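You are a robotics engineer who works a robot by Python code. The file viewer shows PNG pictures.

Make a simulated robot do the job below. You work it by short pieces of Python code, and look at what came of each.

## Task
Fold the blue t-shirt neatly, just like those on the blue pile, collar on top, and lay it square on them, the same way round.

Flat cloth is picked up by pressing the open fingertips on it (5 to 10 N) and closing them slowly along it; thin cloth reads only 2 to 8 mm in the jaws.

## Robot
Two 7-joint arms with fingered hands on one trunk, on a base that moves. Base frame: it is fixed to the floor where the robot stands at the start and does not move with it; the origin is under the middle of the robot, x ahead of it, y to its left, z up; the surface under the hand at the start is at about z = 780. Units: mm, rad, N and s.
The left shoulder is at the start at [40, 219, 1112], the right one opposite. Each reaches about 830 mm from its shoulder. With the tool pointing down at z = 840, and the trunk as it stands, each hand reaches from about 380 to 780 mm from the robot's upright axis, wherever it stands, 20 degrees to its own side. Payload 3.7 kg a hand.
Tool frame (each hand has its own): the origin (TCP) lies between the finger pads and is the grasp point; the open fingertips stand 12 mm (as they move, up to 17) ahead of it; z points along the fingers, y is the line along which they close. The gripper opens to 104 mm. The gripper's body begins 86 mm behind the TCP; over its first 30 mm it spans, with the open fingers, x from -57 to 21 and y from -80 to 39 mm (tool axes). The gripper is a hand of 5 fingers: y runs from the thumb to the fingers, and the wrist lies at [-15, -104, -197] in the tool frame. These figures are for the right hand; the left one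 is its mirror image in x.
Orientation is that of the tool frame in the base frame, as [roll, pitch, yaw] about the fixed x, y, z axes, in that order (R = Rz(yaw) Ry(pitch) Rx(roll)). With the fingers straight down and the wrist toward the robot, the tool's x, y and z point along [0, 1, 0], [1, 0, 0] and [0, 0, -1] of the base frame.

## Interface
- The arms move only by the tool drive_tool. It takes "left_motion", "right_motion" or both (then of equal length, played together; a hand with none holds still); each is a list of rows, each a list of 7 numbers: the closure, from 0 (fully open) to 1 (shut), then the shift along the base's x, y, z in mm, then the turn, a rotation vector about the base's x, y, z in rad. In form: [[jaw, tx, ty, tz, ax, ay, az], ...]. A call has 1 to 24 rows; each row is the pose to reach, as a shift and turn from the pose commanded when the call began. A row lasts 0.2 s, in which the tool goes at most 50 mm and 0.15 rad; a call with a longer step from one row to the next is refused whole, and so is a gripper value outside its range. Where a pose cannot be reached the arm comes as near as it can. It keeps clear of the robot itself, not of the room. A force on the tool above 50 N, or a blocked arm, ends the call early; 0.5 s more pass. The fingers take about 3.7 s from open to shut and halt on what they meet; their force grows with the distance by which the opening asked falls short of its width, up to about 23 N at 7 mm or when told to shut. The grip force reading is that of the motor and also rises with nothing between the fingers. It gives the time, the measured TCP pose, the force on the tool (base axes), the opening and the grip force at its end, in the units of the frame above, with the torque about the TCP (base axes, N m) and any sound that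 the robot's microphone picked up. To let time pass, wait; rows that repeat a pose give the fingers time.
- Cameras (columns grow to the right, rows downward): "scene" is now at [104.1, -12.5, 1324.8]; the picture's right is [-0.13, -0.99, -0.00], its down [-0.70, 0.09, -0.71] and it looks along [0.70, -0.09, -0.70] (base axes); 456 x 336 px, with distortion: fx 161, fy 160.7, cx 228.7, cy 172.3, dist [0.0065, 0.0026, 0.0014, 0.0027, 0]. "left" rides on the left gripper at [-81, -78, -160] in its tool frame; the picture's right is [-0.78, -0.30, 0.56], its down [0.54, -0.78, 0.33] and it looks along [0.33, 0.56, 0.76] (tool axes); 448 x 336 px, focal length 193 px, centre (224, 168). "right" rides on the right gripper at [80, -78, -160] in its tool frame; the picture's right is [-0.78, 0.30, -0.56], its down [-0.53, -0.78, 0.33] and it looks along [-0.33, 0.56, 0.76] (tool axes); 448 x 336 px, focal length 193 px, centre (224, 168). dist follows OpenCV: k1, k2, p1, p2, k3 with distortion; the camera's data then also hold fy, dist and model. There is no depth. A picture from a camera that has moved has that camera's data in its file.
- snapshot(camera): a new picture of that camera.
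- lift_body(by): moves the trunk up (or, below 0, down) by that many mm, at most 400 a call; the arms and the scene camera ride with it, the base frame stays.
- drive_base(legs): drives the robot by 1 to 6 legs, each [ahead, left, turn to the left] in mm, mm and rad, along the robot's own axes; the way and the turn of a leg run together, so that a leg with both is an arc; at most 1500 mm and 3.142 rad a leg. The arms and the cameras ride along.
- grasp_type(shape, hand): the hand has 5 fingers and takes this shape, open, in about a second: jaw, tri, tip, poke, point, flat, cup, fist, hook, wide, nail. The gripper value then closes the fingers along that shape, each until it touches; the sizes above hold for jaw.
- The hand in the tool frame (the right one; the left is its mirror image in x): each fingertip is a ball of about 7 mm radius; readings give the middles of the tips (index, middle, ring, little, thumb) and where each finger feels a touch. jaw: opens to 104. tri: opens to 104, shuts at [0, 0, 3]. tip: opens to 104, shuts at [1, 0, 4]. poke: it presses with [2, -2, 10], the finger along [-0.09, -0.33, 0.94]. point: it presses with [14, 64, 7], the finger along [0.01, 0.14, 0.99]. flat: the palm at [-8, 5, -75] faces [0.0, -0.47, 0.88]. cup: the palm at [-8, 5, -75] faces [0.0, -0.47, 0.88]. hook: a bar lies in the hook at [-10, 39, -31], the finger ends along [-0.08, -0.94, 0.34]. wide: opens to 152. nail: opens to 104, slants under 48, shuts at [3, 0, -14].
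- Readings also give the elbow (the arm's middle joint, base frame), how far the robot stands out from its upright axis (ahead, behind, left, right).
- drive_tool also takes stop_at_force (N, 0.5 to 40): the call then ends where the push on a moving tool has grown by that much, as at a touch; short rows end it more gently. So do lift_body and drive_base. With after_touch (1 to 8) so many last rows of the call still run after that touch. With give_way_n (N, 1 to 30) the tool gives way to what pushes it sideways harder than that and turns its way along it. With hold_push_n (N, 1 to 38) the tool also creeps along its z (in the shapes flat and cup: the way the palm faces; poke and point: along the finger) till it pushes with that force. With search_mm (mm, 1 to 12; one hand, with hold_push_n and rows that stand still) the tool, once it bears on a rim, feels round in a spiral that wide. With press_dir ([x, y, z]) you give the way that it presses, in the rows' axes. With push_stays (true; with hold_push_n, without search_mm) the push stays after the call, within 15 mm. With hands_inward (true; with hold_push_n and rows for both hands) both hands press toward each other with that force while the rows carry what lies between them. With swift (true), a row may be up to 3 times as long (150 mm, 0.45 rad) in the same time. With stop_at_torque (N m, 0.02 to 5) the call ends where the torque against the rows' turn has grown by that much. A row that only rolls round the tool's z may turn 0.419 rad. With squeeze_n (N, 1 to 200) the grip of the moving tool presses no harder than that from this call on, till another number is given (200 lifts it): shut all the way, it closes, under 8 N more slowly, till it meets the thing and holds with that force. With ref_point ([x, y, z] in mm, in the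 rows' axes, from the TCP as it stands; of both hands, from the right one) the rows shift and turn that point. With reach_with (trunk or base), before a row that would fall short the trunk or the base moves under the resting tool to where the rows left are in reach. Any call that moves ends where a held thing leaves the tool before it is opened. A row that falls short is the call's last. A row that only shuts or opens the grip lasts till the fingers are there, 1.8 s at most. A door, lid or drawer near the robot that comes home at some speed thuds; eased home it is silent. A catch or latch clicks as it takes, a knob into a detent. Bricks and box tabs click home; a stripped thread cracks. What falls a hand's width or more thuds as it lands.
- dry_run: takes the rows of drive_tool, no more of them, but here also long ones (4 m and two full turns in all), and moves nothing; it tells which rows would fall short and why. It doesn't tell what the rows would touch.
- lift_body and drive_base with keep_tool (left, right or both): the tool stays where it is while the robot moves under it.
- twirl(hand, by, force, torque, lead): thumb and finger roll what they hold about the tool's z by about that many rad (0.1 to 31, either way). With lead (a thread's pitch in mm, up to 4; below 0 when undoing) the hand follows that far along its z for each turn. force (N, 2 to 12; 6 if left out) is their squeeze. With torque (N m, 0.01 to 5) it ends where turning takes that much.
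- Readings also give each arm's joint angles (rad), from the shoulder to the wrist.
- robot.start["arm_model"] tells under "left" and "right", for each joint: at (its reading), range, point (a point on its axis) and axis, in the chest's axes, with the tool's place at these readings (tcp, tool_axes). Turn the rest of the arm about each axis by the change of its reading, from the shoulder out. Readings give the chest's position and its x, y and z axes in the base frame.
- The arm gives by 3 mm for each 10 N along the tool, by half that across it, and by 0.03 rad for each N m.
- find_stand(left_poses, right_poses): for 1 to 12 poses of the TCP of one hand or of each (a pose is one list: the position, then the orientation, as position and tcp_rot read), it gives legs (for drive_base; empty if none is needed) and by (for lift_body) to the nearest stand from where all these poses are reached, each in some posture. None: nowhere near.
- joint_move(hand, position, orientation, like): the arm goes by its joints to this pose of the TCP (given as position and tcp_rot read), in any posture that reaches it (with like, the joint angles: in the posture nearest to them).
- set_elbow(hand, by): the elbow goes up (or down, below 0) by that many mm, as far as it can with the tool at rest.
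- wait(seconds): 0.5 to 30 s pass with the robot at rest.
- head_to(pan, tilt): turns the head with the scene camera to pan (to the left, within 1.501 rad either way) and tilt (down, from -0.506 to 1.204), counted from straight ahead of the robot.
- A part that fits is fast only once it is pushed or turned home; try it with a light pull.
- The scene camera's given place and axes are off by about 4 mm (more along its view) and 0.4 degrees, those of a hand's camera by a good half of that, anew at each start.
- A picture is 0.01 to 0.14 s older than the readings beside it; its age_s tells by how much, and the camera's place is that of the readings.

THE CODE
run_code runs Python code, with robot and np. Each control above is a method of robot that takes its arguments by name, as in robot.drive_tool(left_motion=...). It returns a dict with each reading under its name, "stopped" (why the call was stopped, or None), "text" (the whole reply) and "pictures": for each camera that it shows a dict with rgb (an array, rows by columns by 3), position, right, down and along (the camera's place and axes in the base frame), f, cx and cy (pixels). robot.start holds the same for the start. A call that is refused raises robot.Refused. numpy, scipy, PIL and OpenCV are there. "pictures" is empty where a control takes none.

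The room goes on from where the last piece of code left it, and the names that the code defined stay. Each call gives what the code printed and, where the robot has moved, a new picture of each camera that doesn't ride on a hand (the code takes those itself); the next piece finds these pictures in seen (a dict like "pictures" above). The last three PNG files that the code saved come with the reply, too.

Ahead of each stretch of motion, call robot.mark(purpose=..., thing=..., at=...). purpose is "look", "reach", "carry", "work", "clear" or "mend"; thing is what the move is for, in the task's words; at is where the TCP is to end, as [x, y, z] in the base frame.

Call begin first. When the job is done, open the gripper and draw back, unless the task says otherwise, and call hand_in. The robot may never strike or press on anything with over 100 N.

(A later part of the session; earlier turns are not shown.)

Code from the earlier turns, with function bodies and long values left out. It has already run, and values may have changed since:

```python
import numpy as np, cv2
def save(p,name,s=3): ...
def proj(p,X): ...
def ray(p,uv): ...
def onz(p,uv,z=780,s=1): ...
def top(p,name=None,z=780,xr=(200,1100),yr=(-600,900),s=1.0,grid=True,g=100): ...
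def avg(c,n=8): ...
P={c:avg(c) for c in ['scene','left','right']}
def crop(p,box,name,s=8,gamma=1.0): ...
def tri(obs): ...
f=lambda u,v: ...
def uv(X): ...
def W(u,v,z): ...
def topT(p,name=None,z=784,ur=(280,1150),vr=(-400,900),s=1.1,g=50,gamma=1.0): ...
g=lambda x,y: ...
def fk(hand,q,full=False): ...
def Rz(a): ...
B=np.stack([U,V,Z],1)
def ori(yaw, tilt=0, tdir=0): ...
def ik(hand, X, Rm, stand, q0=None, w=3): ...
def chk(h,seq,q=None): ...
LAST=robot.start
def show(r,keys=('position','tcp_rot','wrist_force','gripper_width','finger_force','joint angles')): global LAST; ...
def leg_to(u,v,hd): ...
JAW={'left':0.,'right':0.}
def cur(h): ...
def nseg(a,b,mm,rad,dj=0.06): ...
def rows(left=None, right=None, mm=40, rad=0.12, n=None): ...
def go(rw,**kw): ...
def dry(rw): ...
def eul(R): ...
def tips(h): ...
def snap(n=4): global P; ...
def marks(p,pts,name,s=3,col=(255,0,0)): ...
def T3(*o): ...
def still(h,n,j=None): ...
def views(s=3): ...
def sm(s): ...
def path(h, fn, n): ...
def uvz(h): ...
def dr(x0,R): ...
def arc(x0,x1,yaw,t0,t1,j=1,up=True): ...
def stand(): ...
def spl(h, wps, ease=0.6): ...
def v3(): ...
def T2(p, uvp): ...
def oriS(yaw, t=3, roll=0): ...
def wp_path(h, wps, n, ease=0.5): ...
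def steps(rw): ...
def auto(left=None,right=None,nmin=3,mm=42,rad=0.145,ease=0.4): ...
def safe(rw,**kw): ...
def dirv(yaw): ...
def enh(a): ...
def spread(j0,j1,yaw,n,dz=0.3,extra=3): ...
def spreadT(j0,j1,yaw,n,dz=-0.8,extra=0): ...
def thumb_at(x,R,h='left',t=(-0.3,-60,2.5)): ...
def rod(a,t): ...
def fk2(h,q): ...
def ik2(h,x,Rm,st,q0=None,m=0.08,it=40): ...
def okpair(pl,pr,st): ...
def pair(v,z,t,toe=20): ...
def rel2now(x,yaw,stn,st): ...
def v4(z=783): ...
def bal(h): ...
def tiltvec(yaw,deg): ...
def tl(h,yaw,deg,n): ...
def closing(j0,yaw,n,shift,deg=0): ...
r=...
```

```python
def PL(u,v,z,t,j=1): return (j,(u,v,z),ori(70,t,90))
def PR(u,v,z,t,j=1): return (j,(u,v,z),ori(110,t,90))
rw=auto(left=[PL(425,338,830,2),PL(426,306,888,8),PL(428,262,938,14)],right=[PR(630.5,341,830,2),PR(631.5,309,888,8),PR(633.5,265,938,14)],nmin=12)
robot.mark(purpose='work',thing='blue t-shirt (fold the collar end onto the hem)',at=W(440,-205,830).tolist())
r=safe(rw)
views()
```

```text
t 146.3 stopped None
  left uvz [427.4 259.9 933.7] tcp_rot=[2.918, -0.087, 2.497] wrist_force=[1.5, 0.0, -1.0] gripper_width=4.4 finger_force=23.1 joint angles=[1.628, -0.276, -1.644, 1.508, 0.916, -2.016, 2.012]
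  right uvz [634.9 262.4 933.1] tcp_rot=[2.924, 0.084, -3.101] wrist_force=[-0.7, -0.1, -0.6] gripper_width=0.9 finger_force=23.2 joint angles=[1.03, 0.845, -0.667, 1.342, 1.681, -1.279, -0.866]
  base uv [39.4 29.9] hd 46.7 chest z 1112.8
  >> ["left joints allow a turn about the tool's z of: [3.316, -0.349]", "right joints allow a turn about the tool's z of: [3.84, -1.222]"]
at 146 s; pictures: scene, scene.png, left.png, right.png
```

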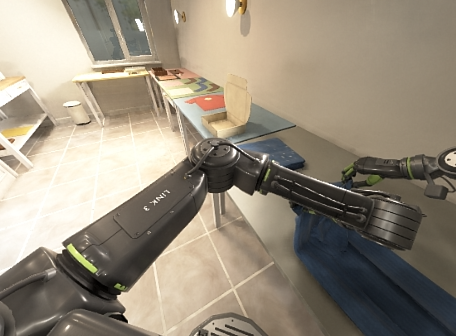

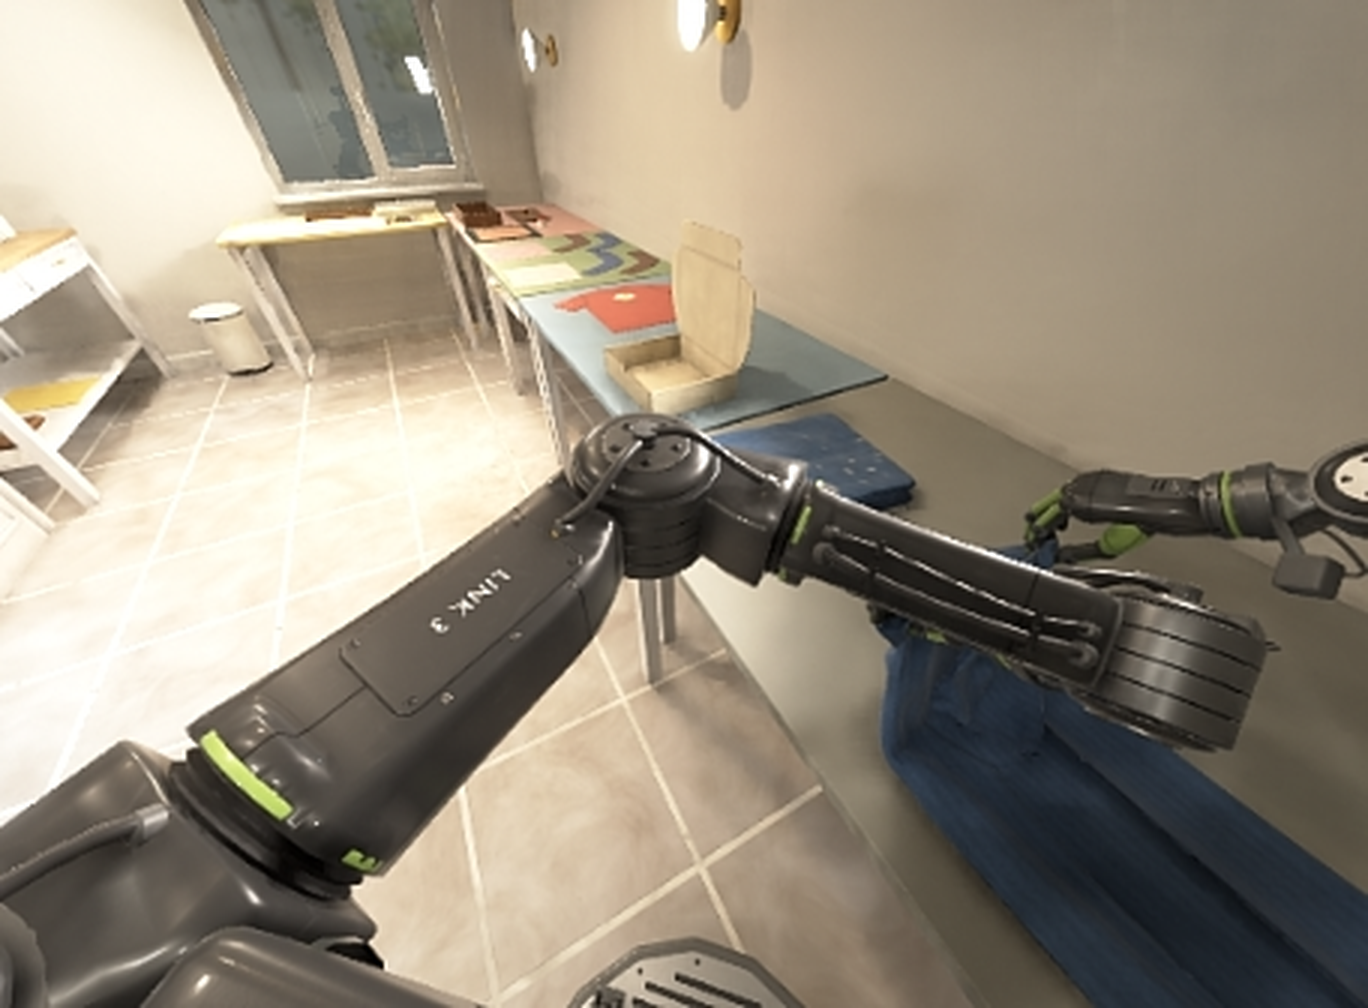

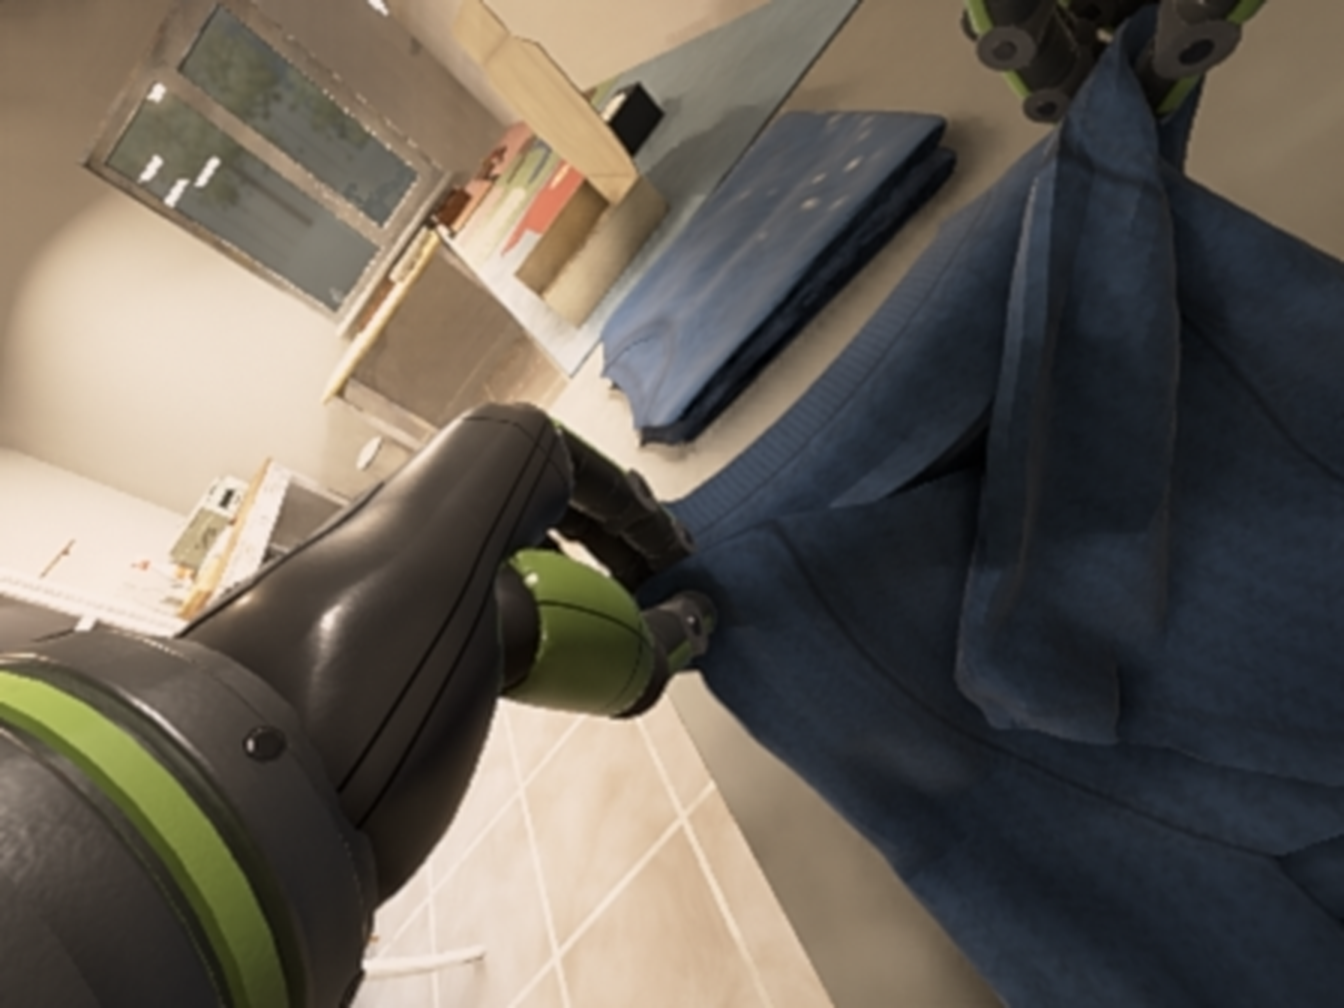

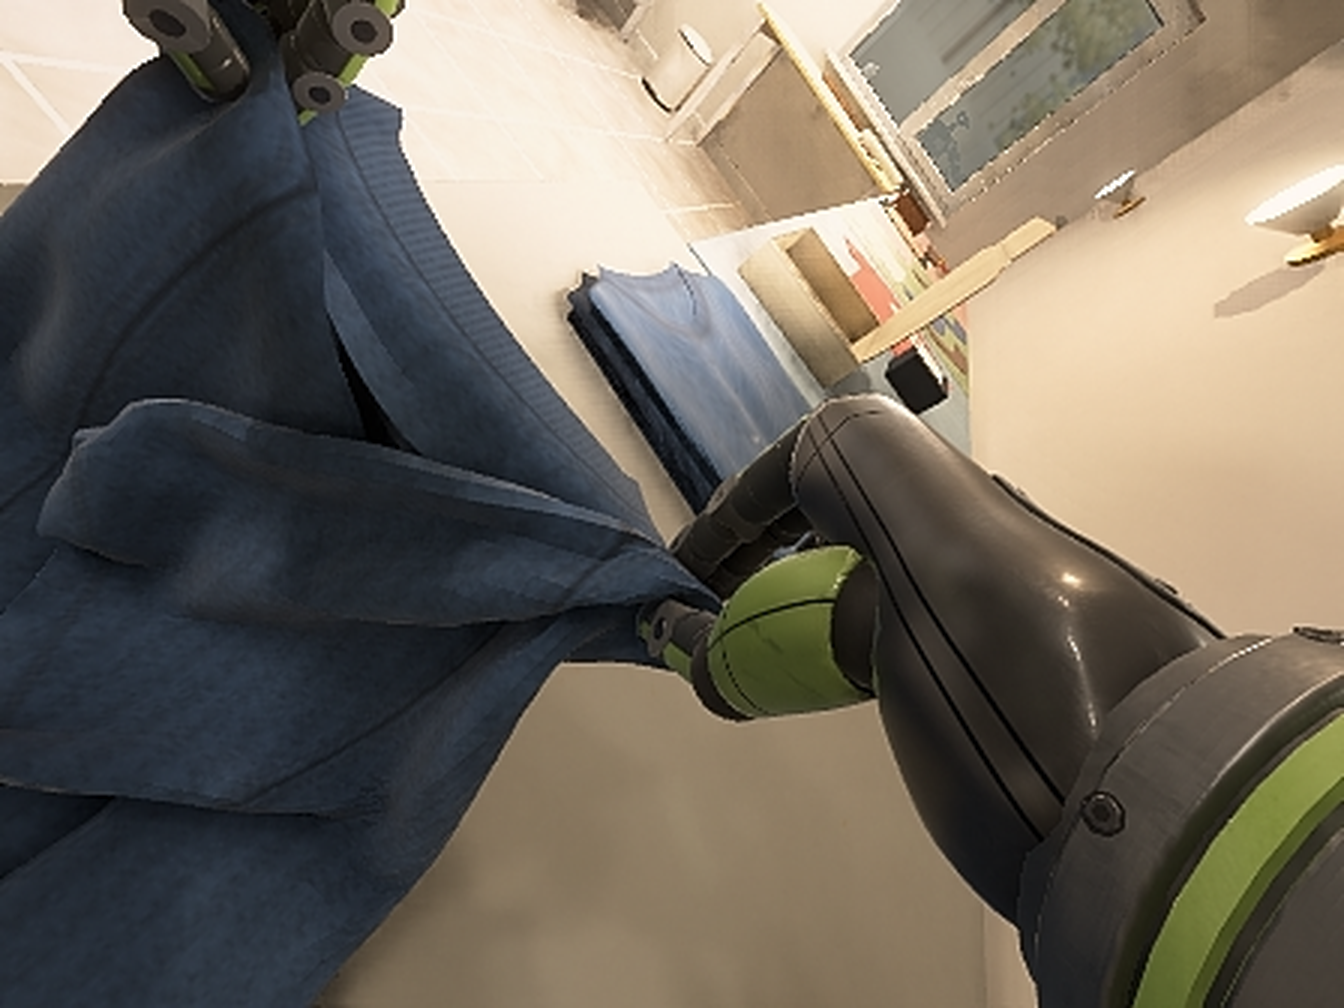

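```python
print(LAST['right_fingertips'],LAST['left_fingertips'])
r=robot.drive_base(legs=[leg_to(40,-145,46.5)],keep_tool='both');show(r)
snap();crop(P['left'],(220,0,448,200),'a.png',5,0.6);crop(P['right'],(100,100,300,300),'b.png',5,0.6);save(P['scene'],'c.png')
```

```text
[[0.9, 11.9, 4.0], [-12.4, 7.0, 4.7], [-27.7, 3.4, 0.0], [-43.4, 3.7, -12.5], [-0.1, -2.9, 0.4]] [[-5.0, 10.7, 3.1], [11.1, 7.9, 3.7], [27.7, 4.6, -0.5], [42.1, 5.6, -11.9], [-1.5, -1.0, -0.1]]
t 150.8 stopped None
  left uvz [422.8 258.  933.5] tcp_rot=[2.921, -0.087, 2.499] wrist_force=[1.4, -0.7, -0.6] gripper_width=4.4 finger_force=22.8 joint angles=[1.649, 0.086, -1.702, 1.501, 0.829, -1.737, 1.761]
  right uvz [631.5 260.9 932.7] tcp_rot=[2.925, 0.085, -3.105] wrist_force=[-0.7, 0.2, 0.1] gripper_width=0.9 finger_force=22.6 joint angles=[1.377, 0.271, -0.771, 0.515, 1.524, -1.216, -1.107]
  base uv [  33.8 -150.5] hd 46.9 chest z 1115.5
at 151 s; pictures: scene, a.png, b.png, c.png
```

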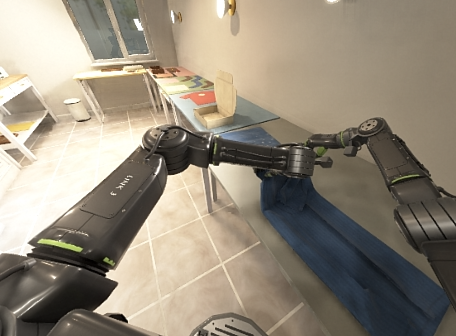

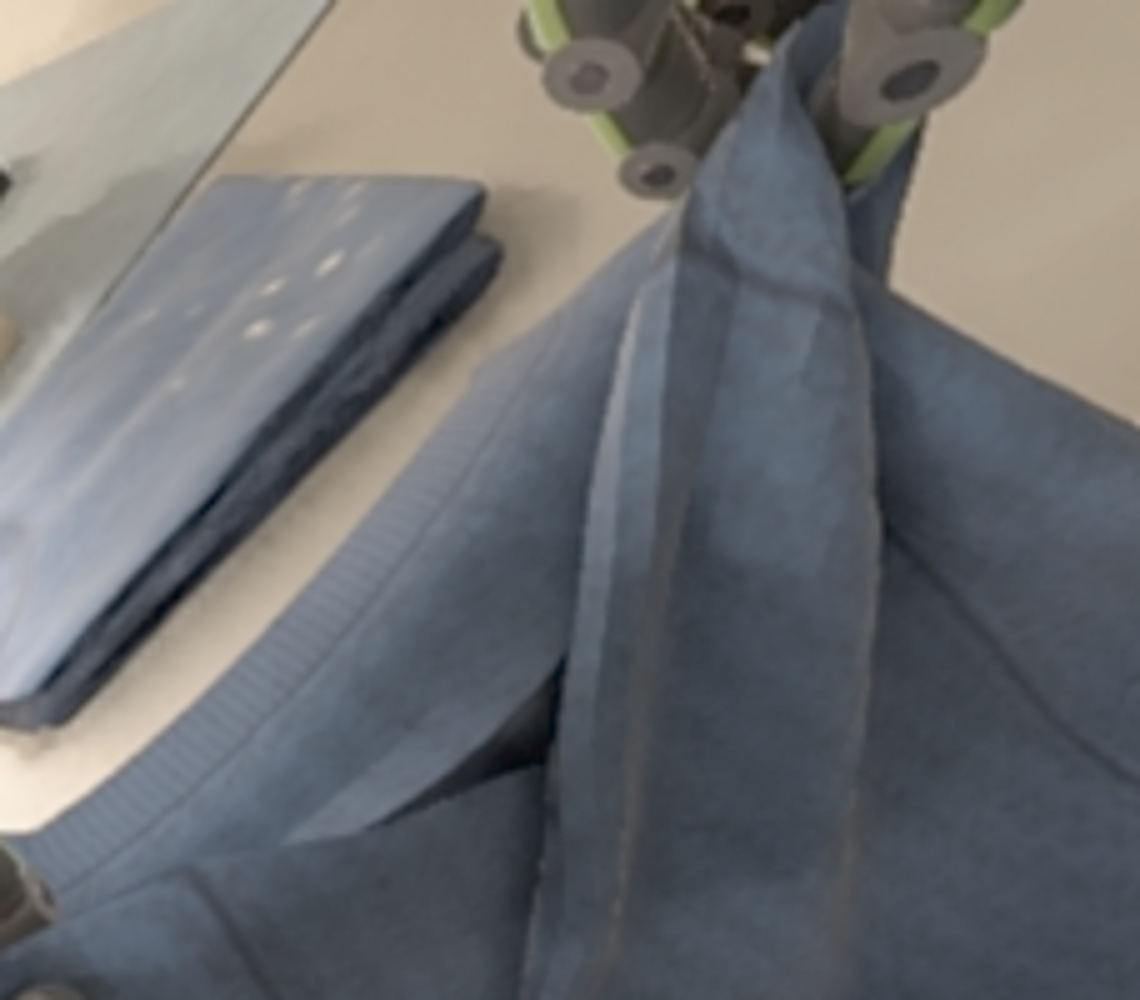

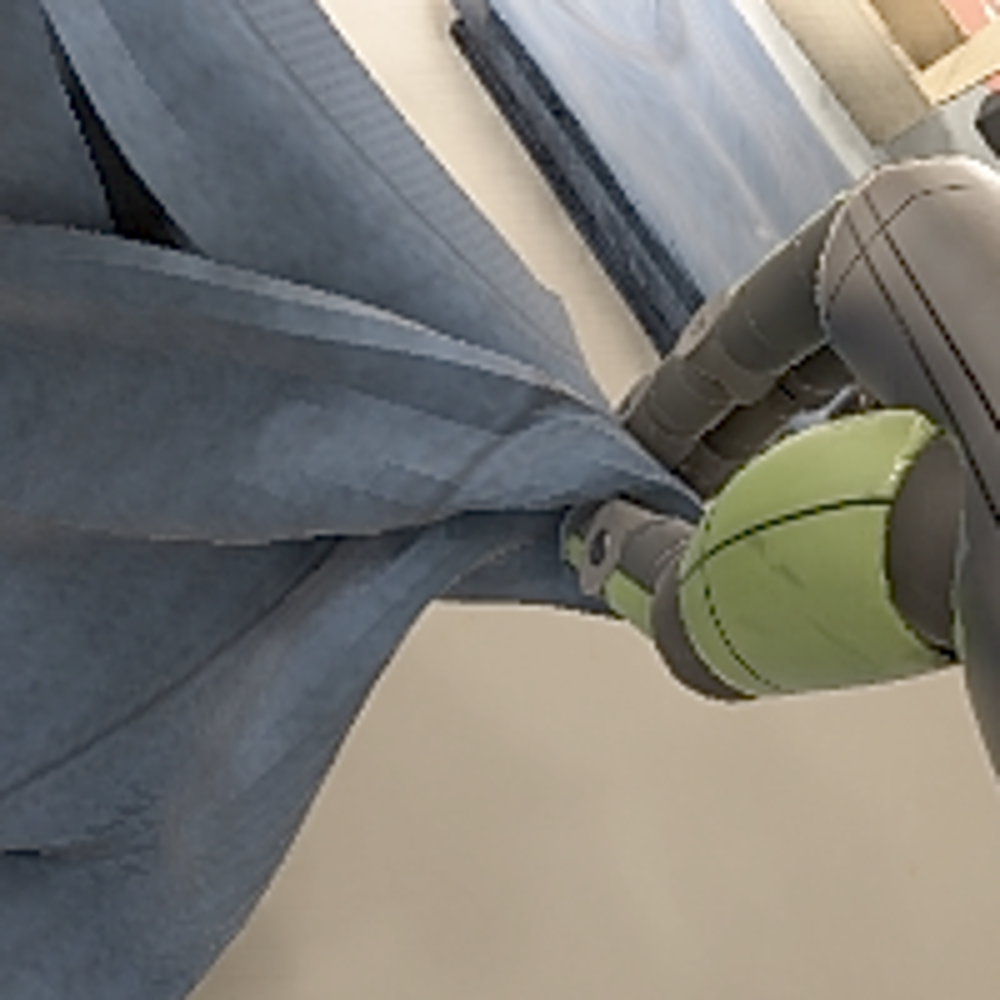

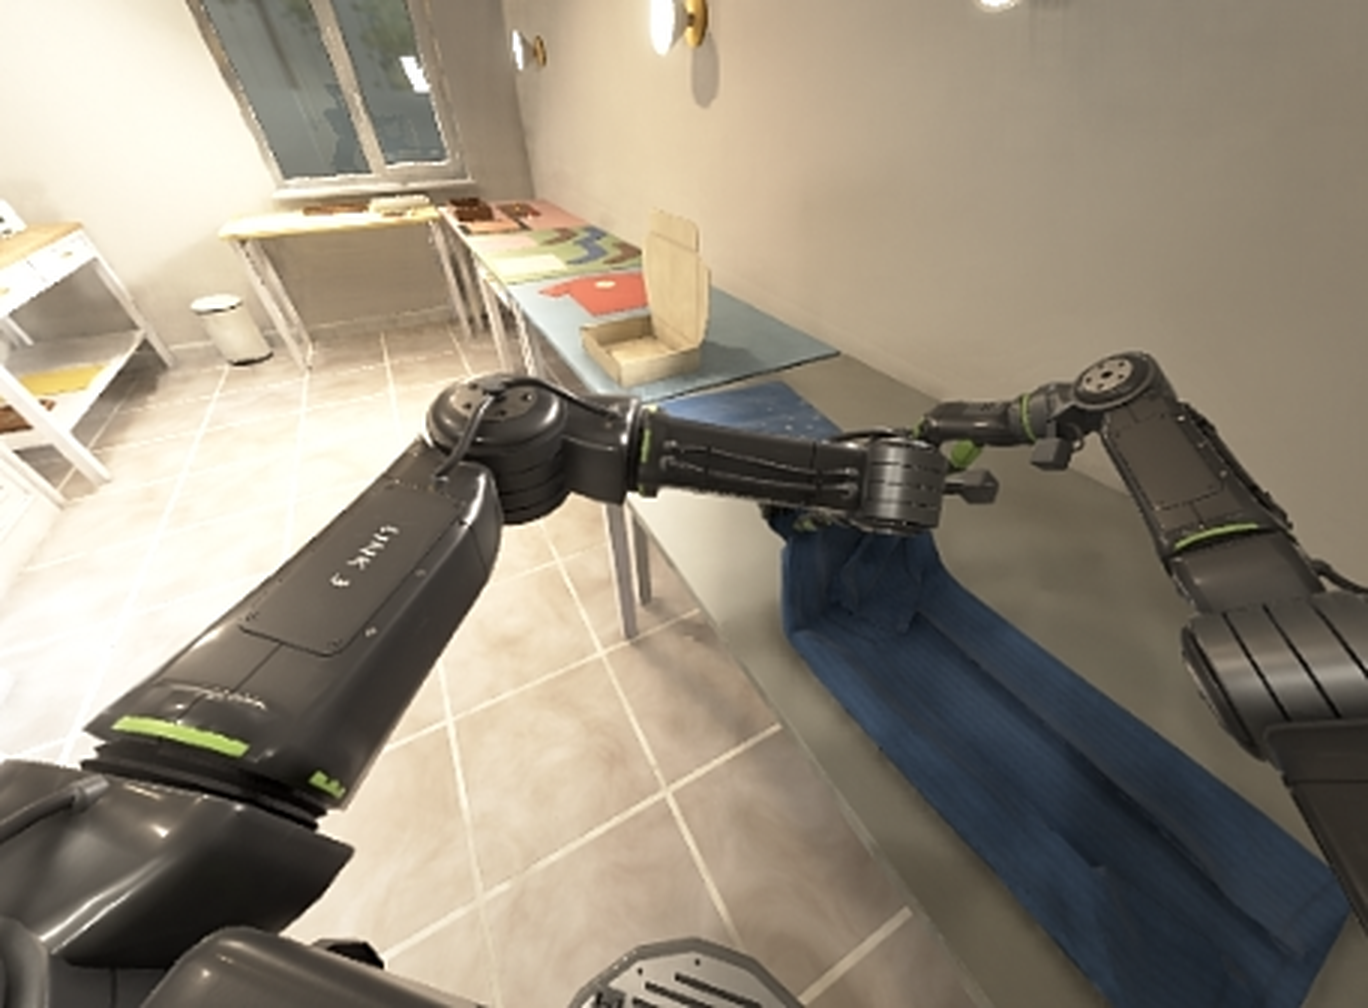

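```python
topT(P['scene'],'a.png',z=785,ur=(280,950),vr=(-350,550),s=1.5,gamma=0.75)
r=robot.drive_base(legs=[leg_to(38,-505,46.5)]);show(r);print([l for l in r['text'].split('\n') if not l.startswith(('t:','left_','right_','trunk','robot x','chest','head'))])
v3()
```

```text
t 153.7 stopped None
  left uvz [432.  -98.4 933.7] tcp_rot=[2.921, -0.087, 2.495] wrist_force=[1.1, -0.3, -0.8] gripper_width=4.4 finger_force=23.3 joint angles=[1.649, 0.086, -1.702, 1.499, 0.829, -1.737, 1.761]
  right uvz [640.5 -96.8 932.3] tcp_rot=[2.924, 0.085, -3.111] wrist_force=[-0.9, 0.1, 0.0] gripper_width=0.9 finger_force=22.9 joint angles=[1.377, 0.271, -0.771, 0.513, 1.524, -1.216, -1.108]
  base uv [  44.  -506.7] hd 46.1 chest z 1115.5
['stands out: [760.0, 370.0, 280.0, 360.0]']
at 154 s; pictures: scene, c.png, left.png, right.png
```

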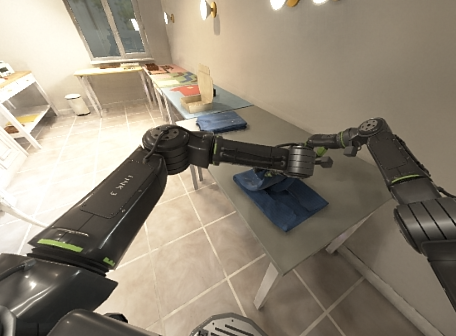

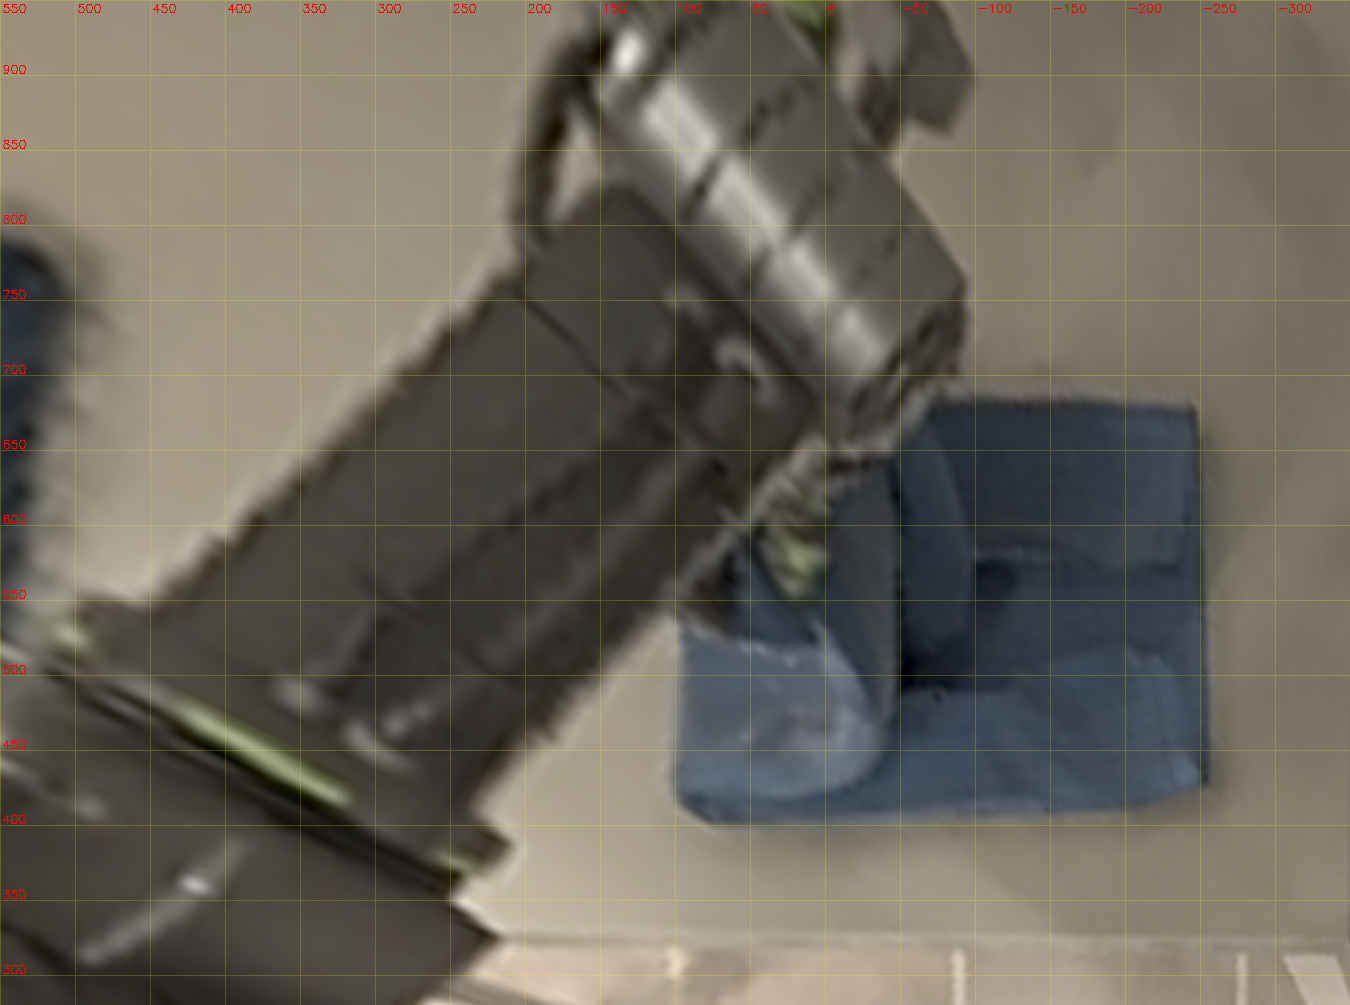

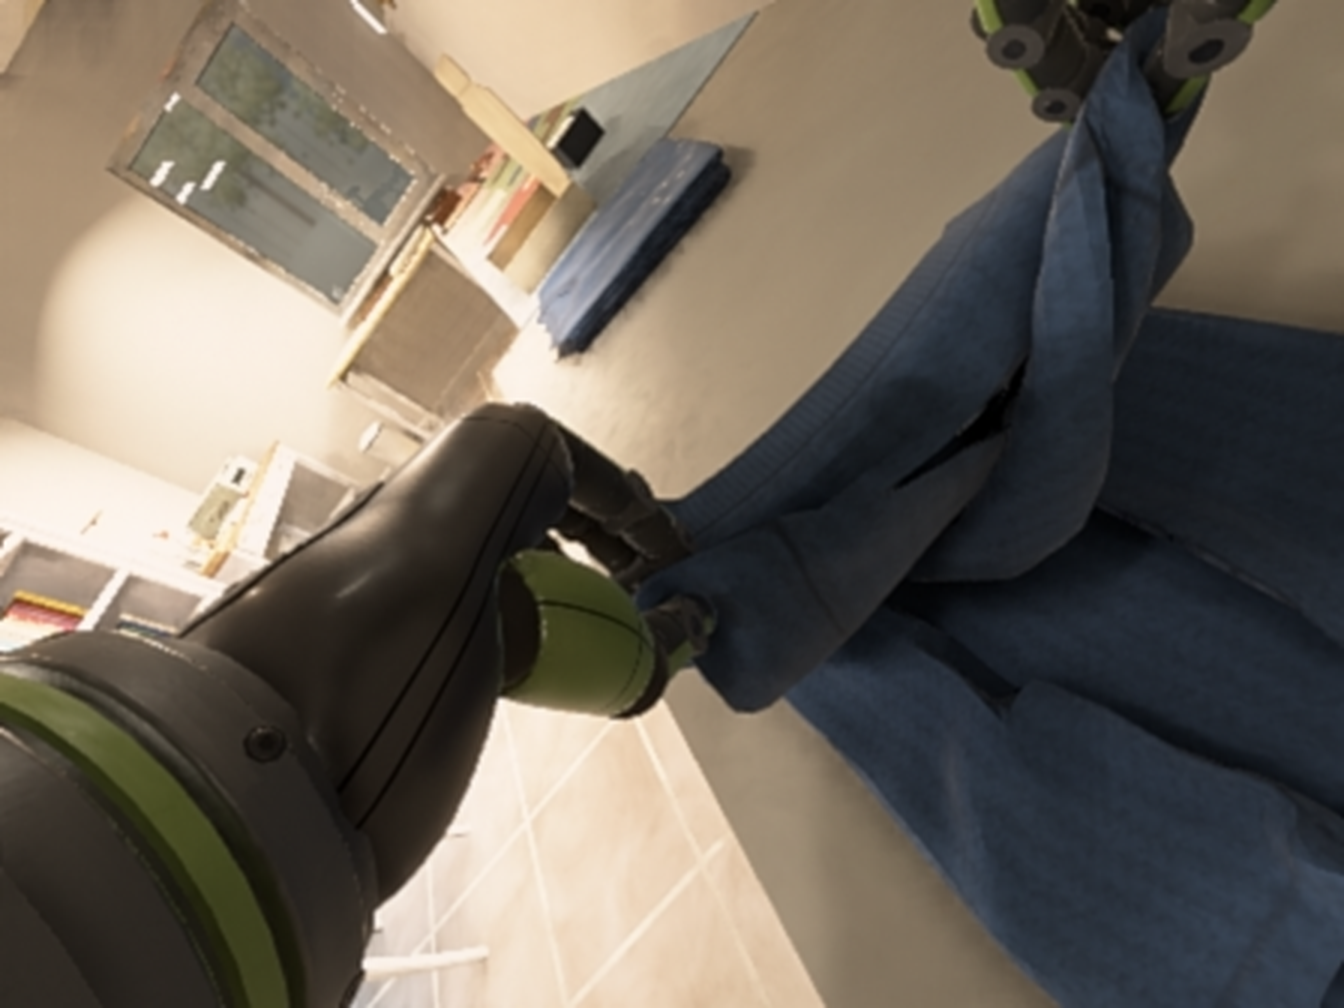

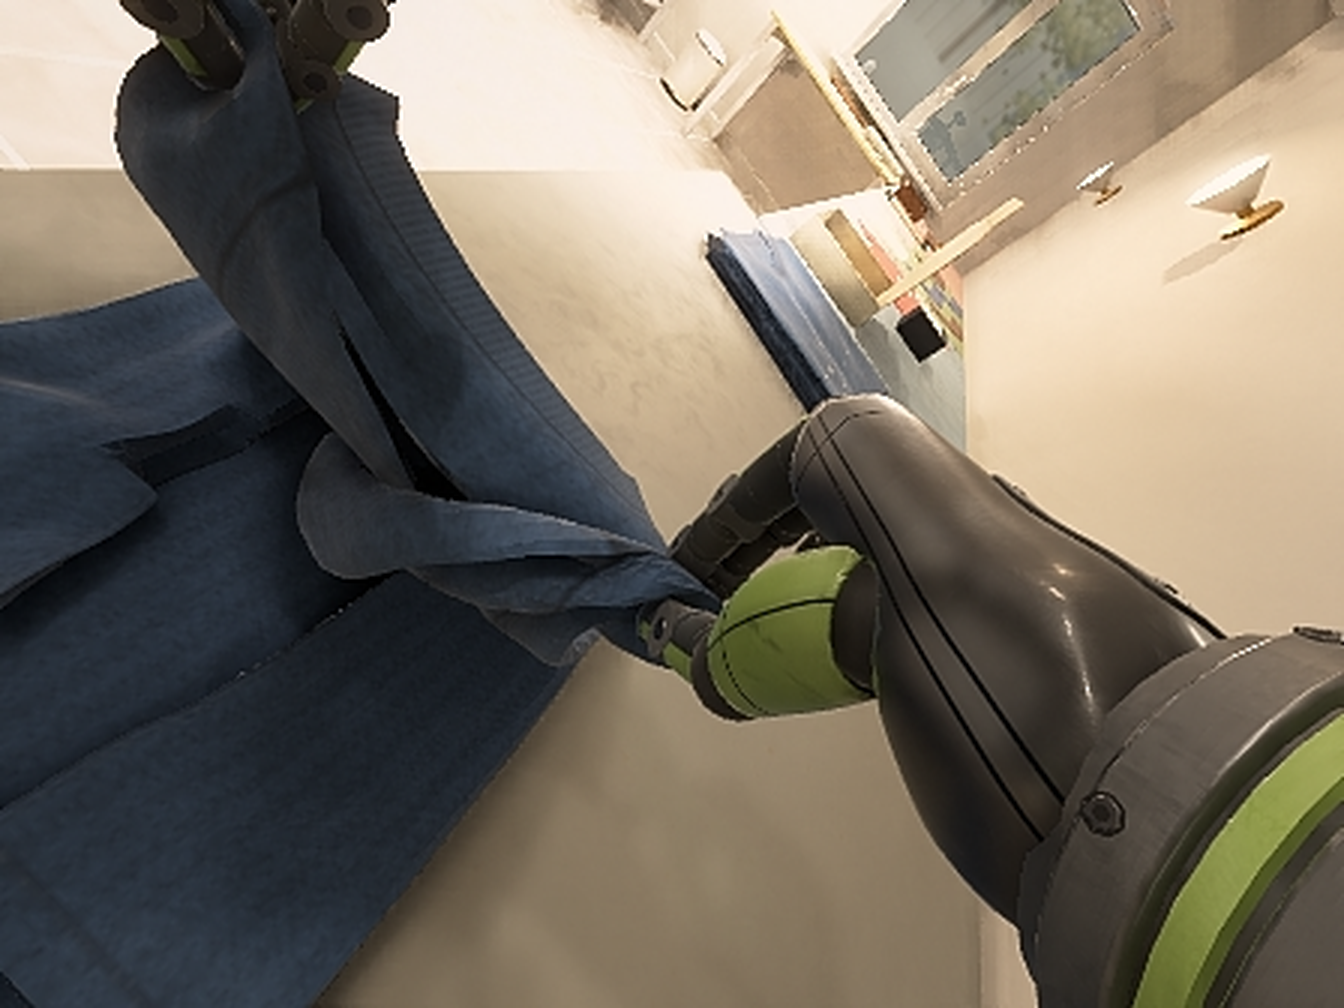

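```python
rw=auto(left=[PL(435,-135,915,22),PL(438,-168,878,31),PL(439,-188,836,40)],right=[PR(643,-133,915,22),PR(646,-166,878,31),PR(647,-186,836,40)],nmin=11)
r=safe(rw)
def v5(z=790,ur=(300,800),vr=(-400,200)):
    snap();topT(P['scene'],'c.png',z=z,ur=ur,vr=vr,s=2,gamma=0.7);save(P['left'],'left.png');save(P['right'],'right.png')
v5()
```

```text
t 156.4 stopped None
  left uvz [ 438.8 -187.4  835.8] tcp_rot=[2.473, -0.223, 2.565] wrist_force=[1.3, 0.1, -0.5] gripper_width=4.4 finger_force=23.2 joint angles=[1.375, -0.323, -2.026, 1.288, 0.463, -2.014, 1.977]
  right uvz [ 646.  -186.9  836.1] tcp_rot=[2.473, 0.221, 3.109] wrist_force=[-0.5, 0.2, -0.1] gripper_width=0.9 finger_force=23.3 joint angles=[0.744, 0.538, -0.393, 1.005, 1.881, -1.014, -1.559]
  base uv [  44.  -506.7] hd 46.1 chest z 1116.1
  >> ["left joints allow a turn about the tool's z of: [3.142, 0.0]", "right joints allow a turn about the tool's z of: [0.524, -0.698]"]
at 156 s; pictures: scene, c.png, left.png, right.png
```

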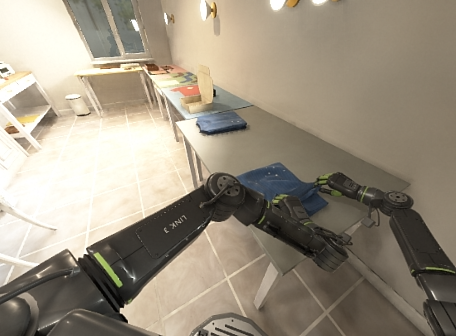

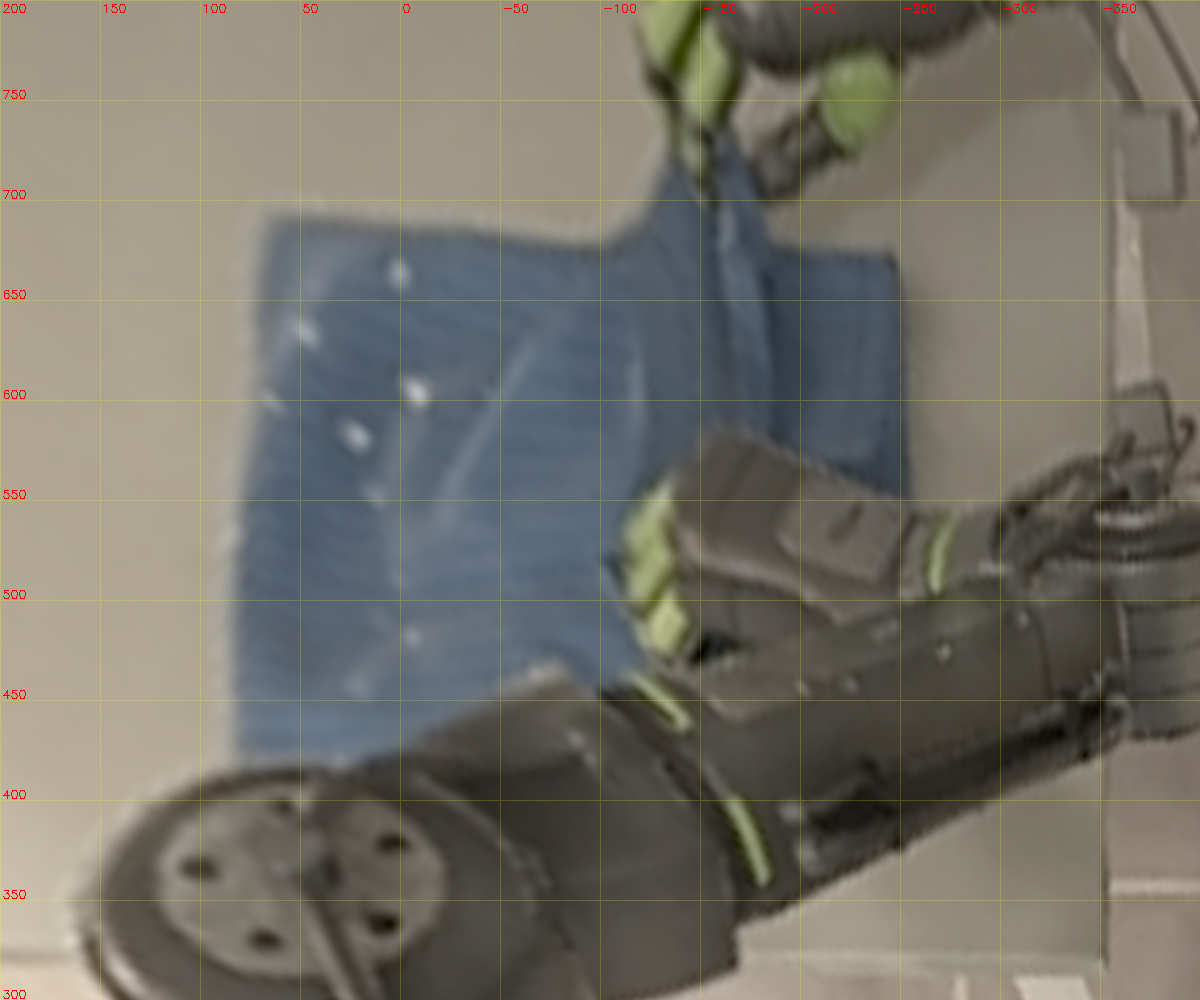

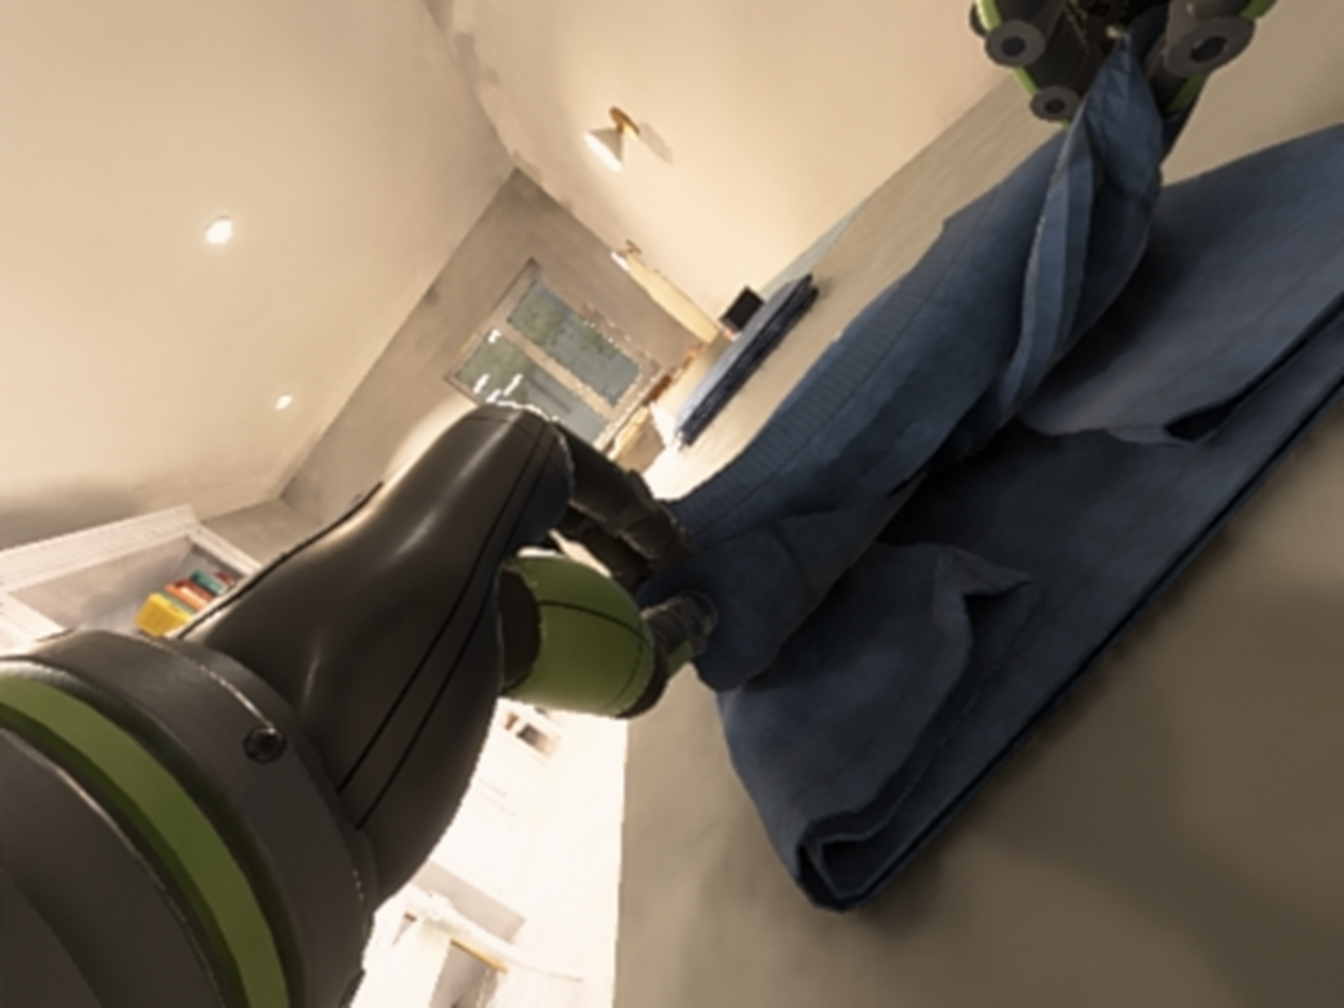

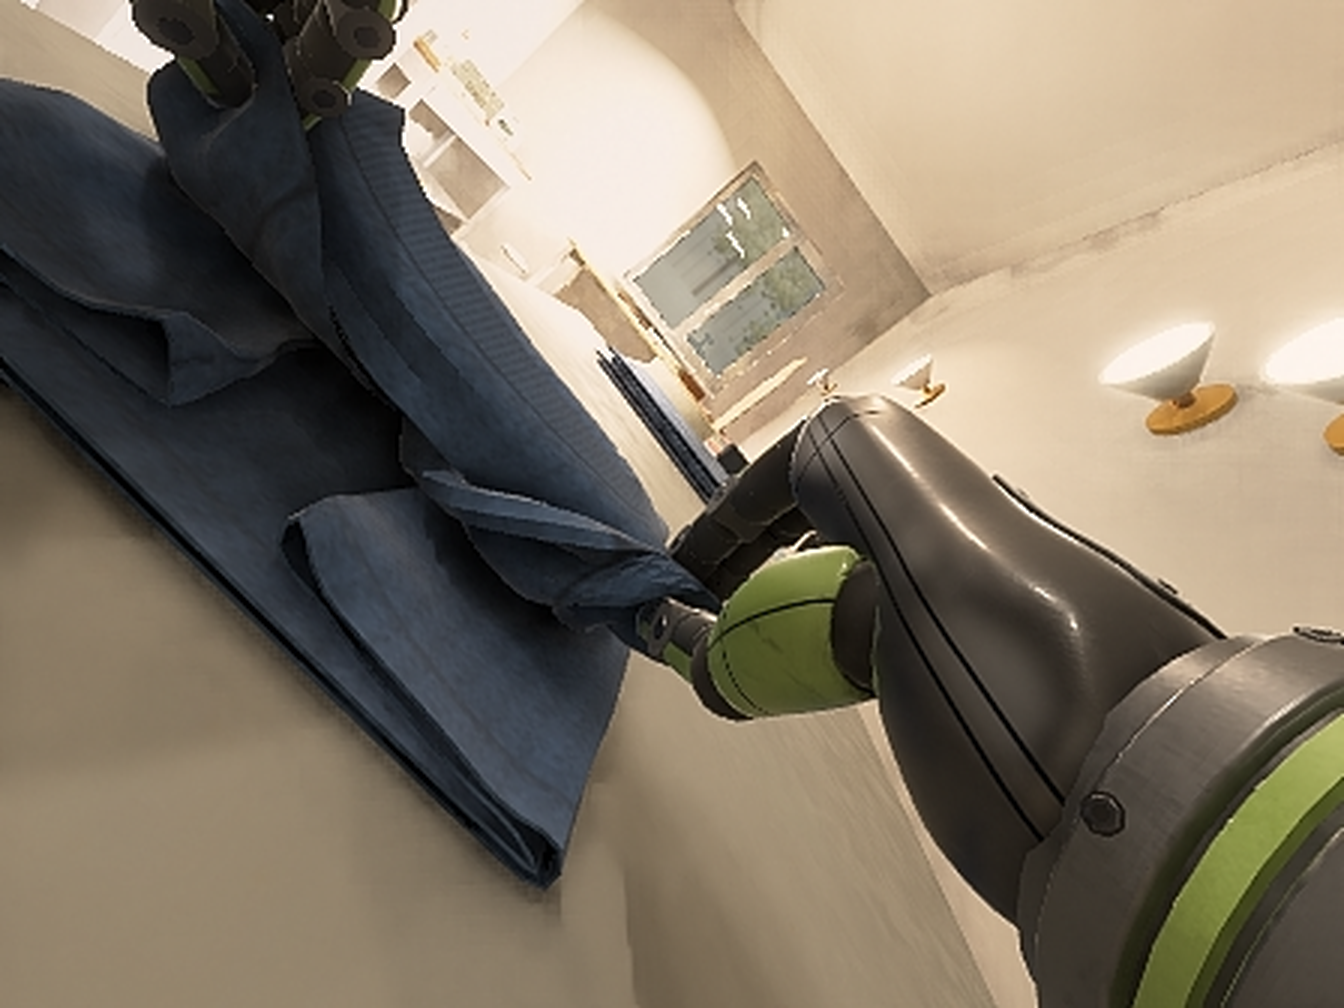

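```python
v5()
save(P['scene'],'scene.png')
print(LAST['text'])
for h in ('left','right'): print(h,[uv(t) for t in tips(h)])
```

```text
t: 156.4
left_position: [363.8, -308.8, 835.8]
left_tcp_rot: [2.473, -0.223, 2.565]
left_wrist_force: [1.3, 0.1, -0.5]
left_ft_torque: [0.03, 0.01, 0.02]
left_gripper_width: 4.4
left_finger_force: 23.2
left_shape: jaw
left_fingertips: [[-5.0, 10.7, 3.1], [11.1, 7.9, 3.7], [27.7, 4.6, -0.5], [42.1, 5.6, -11.9], [-1.5, -1.0, -0.1]]
left_joint angles: [1.375, -0.323, -2.026, 1.288, 0.463, -2.014, 1.977]
left_elbow: [129.9, -246.0, 1051.1]
right_position: [561.8, -369.6, 836.1]
right_tcp_rot: [2.473, 0.221, 3.109]
right_wrist_force: [-0.5, 0.2, -0.1]
right_ft_torque: [0.01, 0.01, 0.05]
right_gripper_width: 0.9
right_finger_force: 23.3
right_shape: jaw
right_fingertips: [[0.9, 11.9, 4.0], [-12.0, 7.7, 2.7], [-27.7, 3.4, 0.0], [-43.4, 3.7, -12.5], [-0.1, -2.9, 0.4]]
right_joint angles: [0.744, 0.538, -0.393, 1.005, 1.881, -1.014, -1.559]
right_elbow: [285.0, -705.0, 926.1]
left joints allow a turn about the tool's z of: [3.142, 0.0]
right joints allow a turn about the tool's z of: [0.524, -0.698]
trunk travel left (down, up): [-353.0, 118.0]
robot x, y, heading: [-107.8, -497.0, 0.504]
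stands out: [690.0, 370.0, 280.0, 450.0]
chest position: [-103.9, -494.8, 1116.1]
chest axes: [[0.8744, 0.4851, -0.0025], [-0.4851, 0.8744, 0.0019], [0.0031, -0.0005, 1.0]]
head pan, tilt: [0.25, 0.719]
left [array([ 447.2, -179.1,  838.8]), array([ 431.2, -176.4,  840.2]), array([ 414.4, -177.1,  845.1]), array([ 401.3, -179.8,  857.6]), array([ 439.9, -188.6,  834.9])]
right [array([ 641.1, -176. ,  840. ]), array([ 654.7, -176.6,  841.3]), array([ 670.9, -177.3,  844.2]), array([ 685.5, -181.1,  857.4]), array([ 647. , -188.7,  834.1])]
at 156 s; pictures: left.png, right.png, scene.png
```

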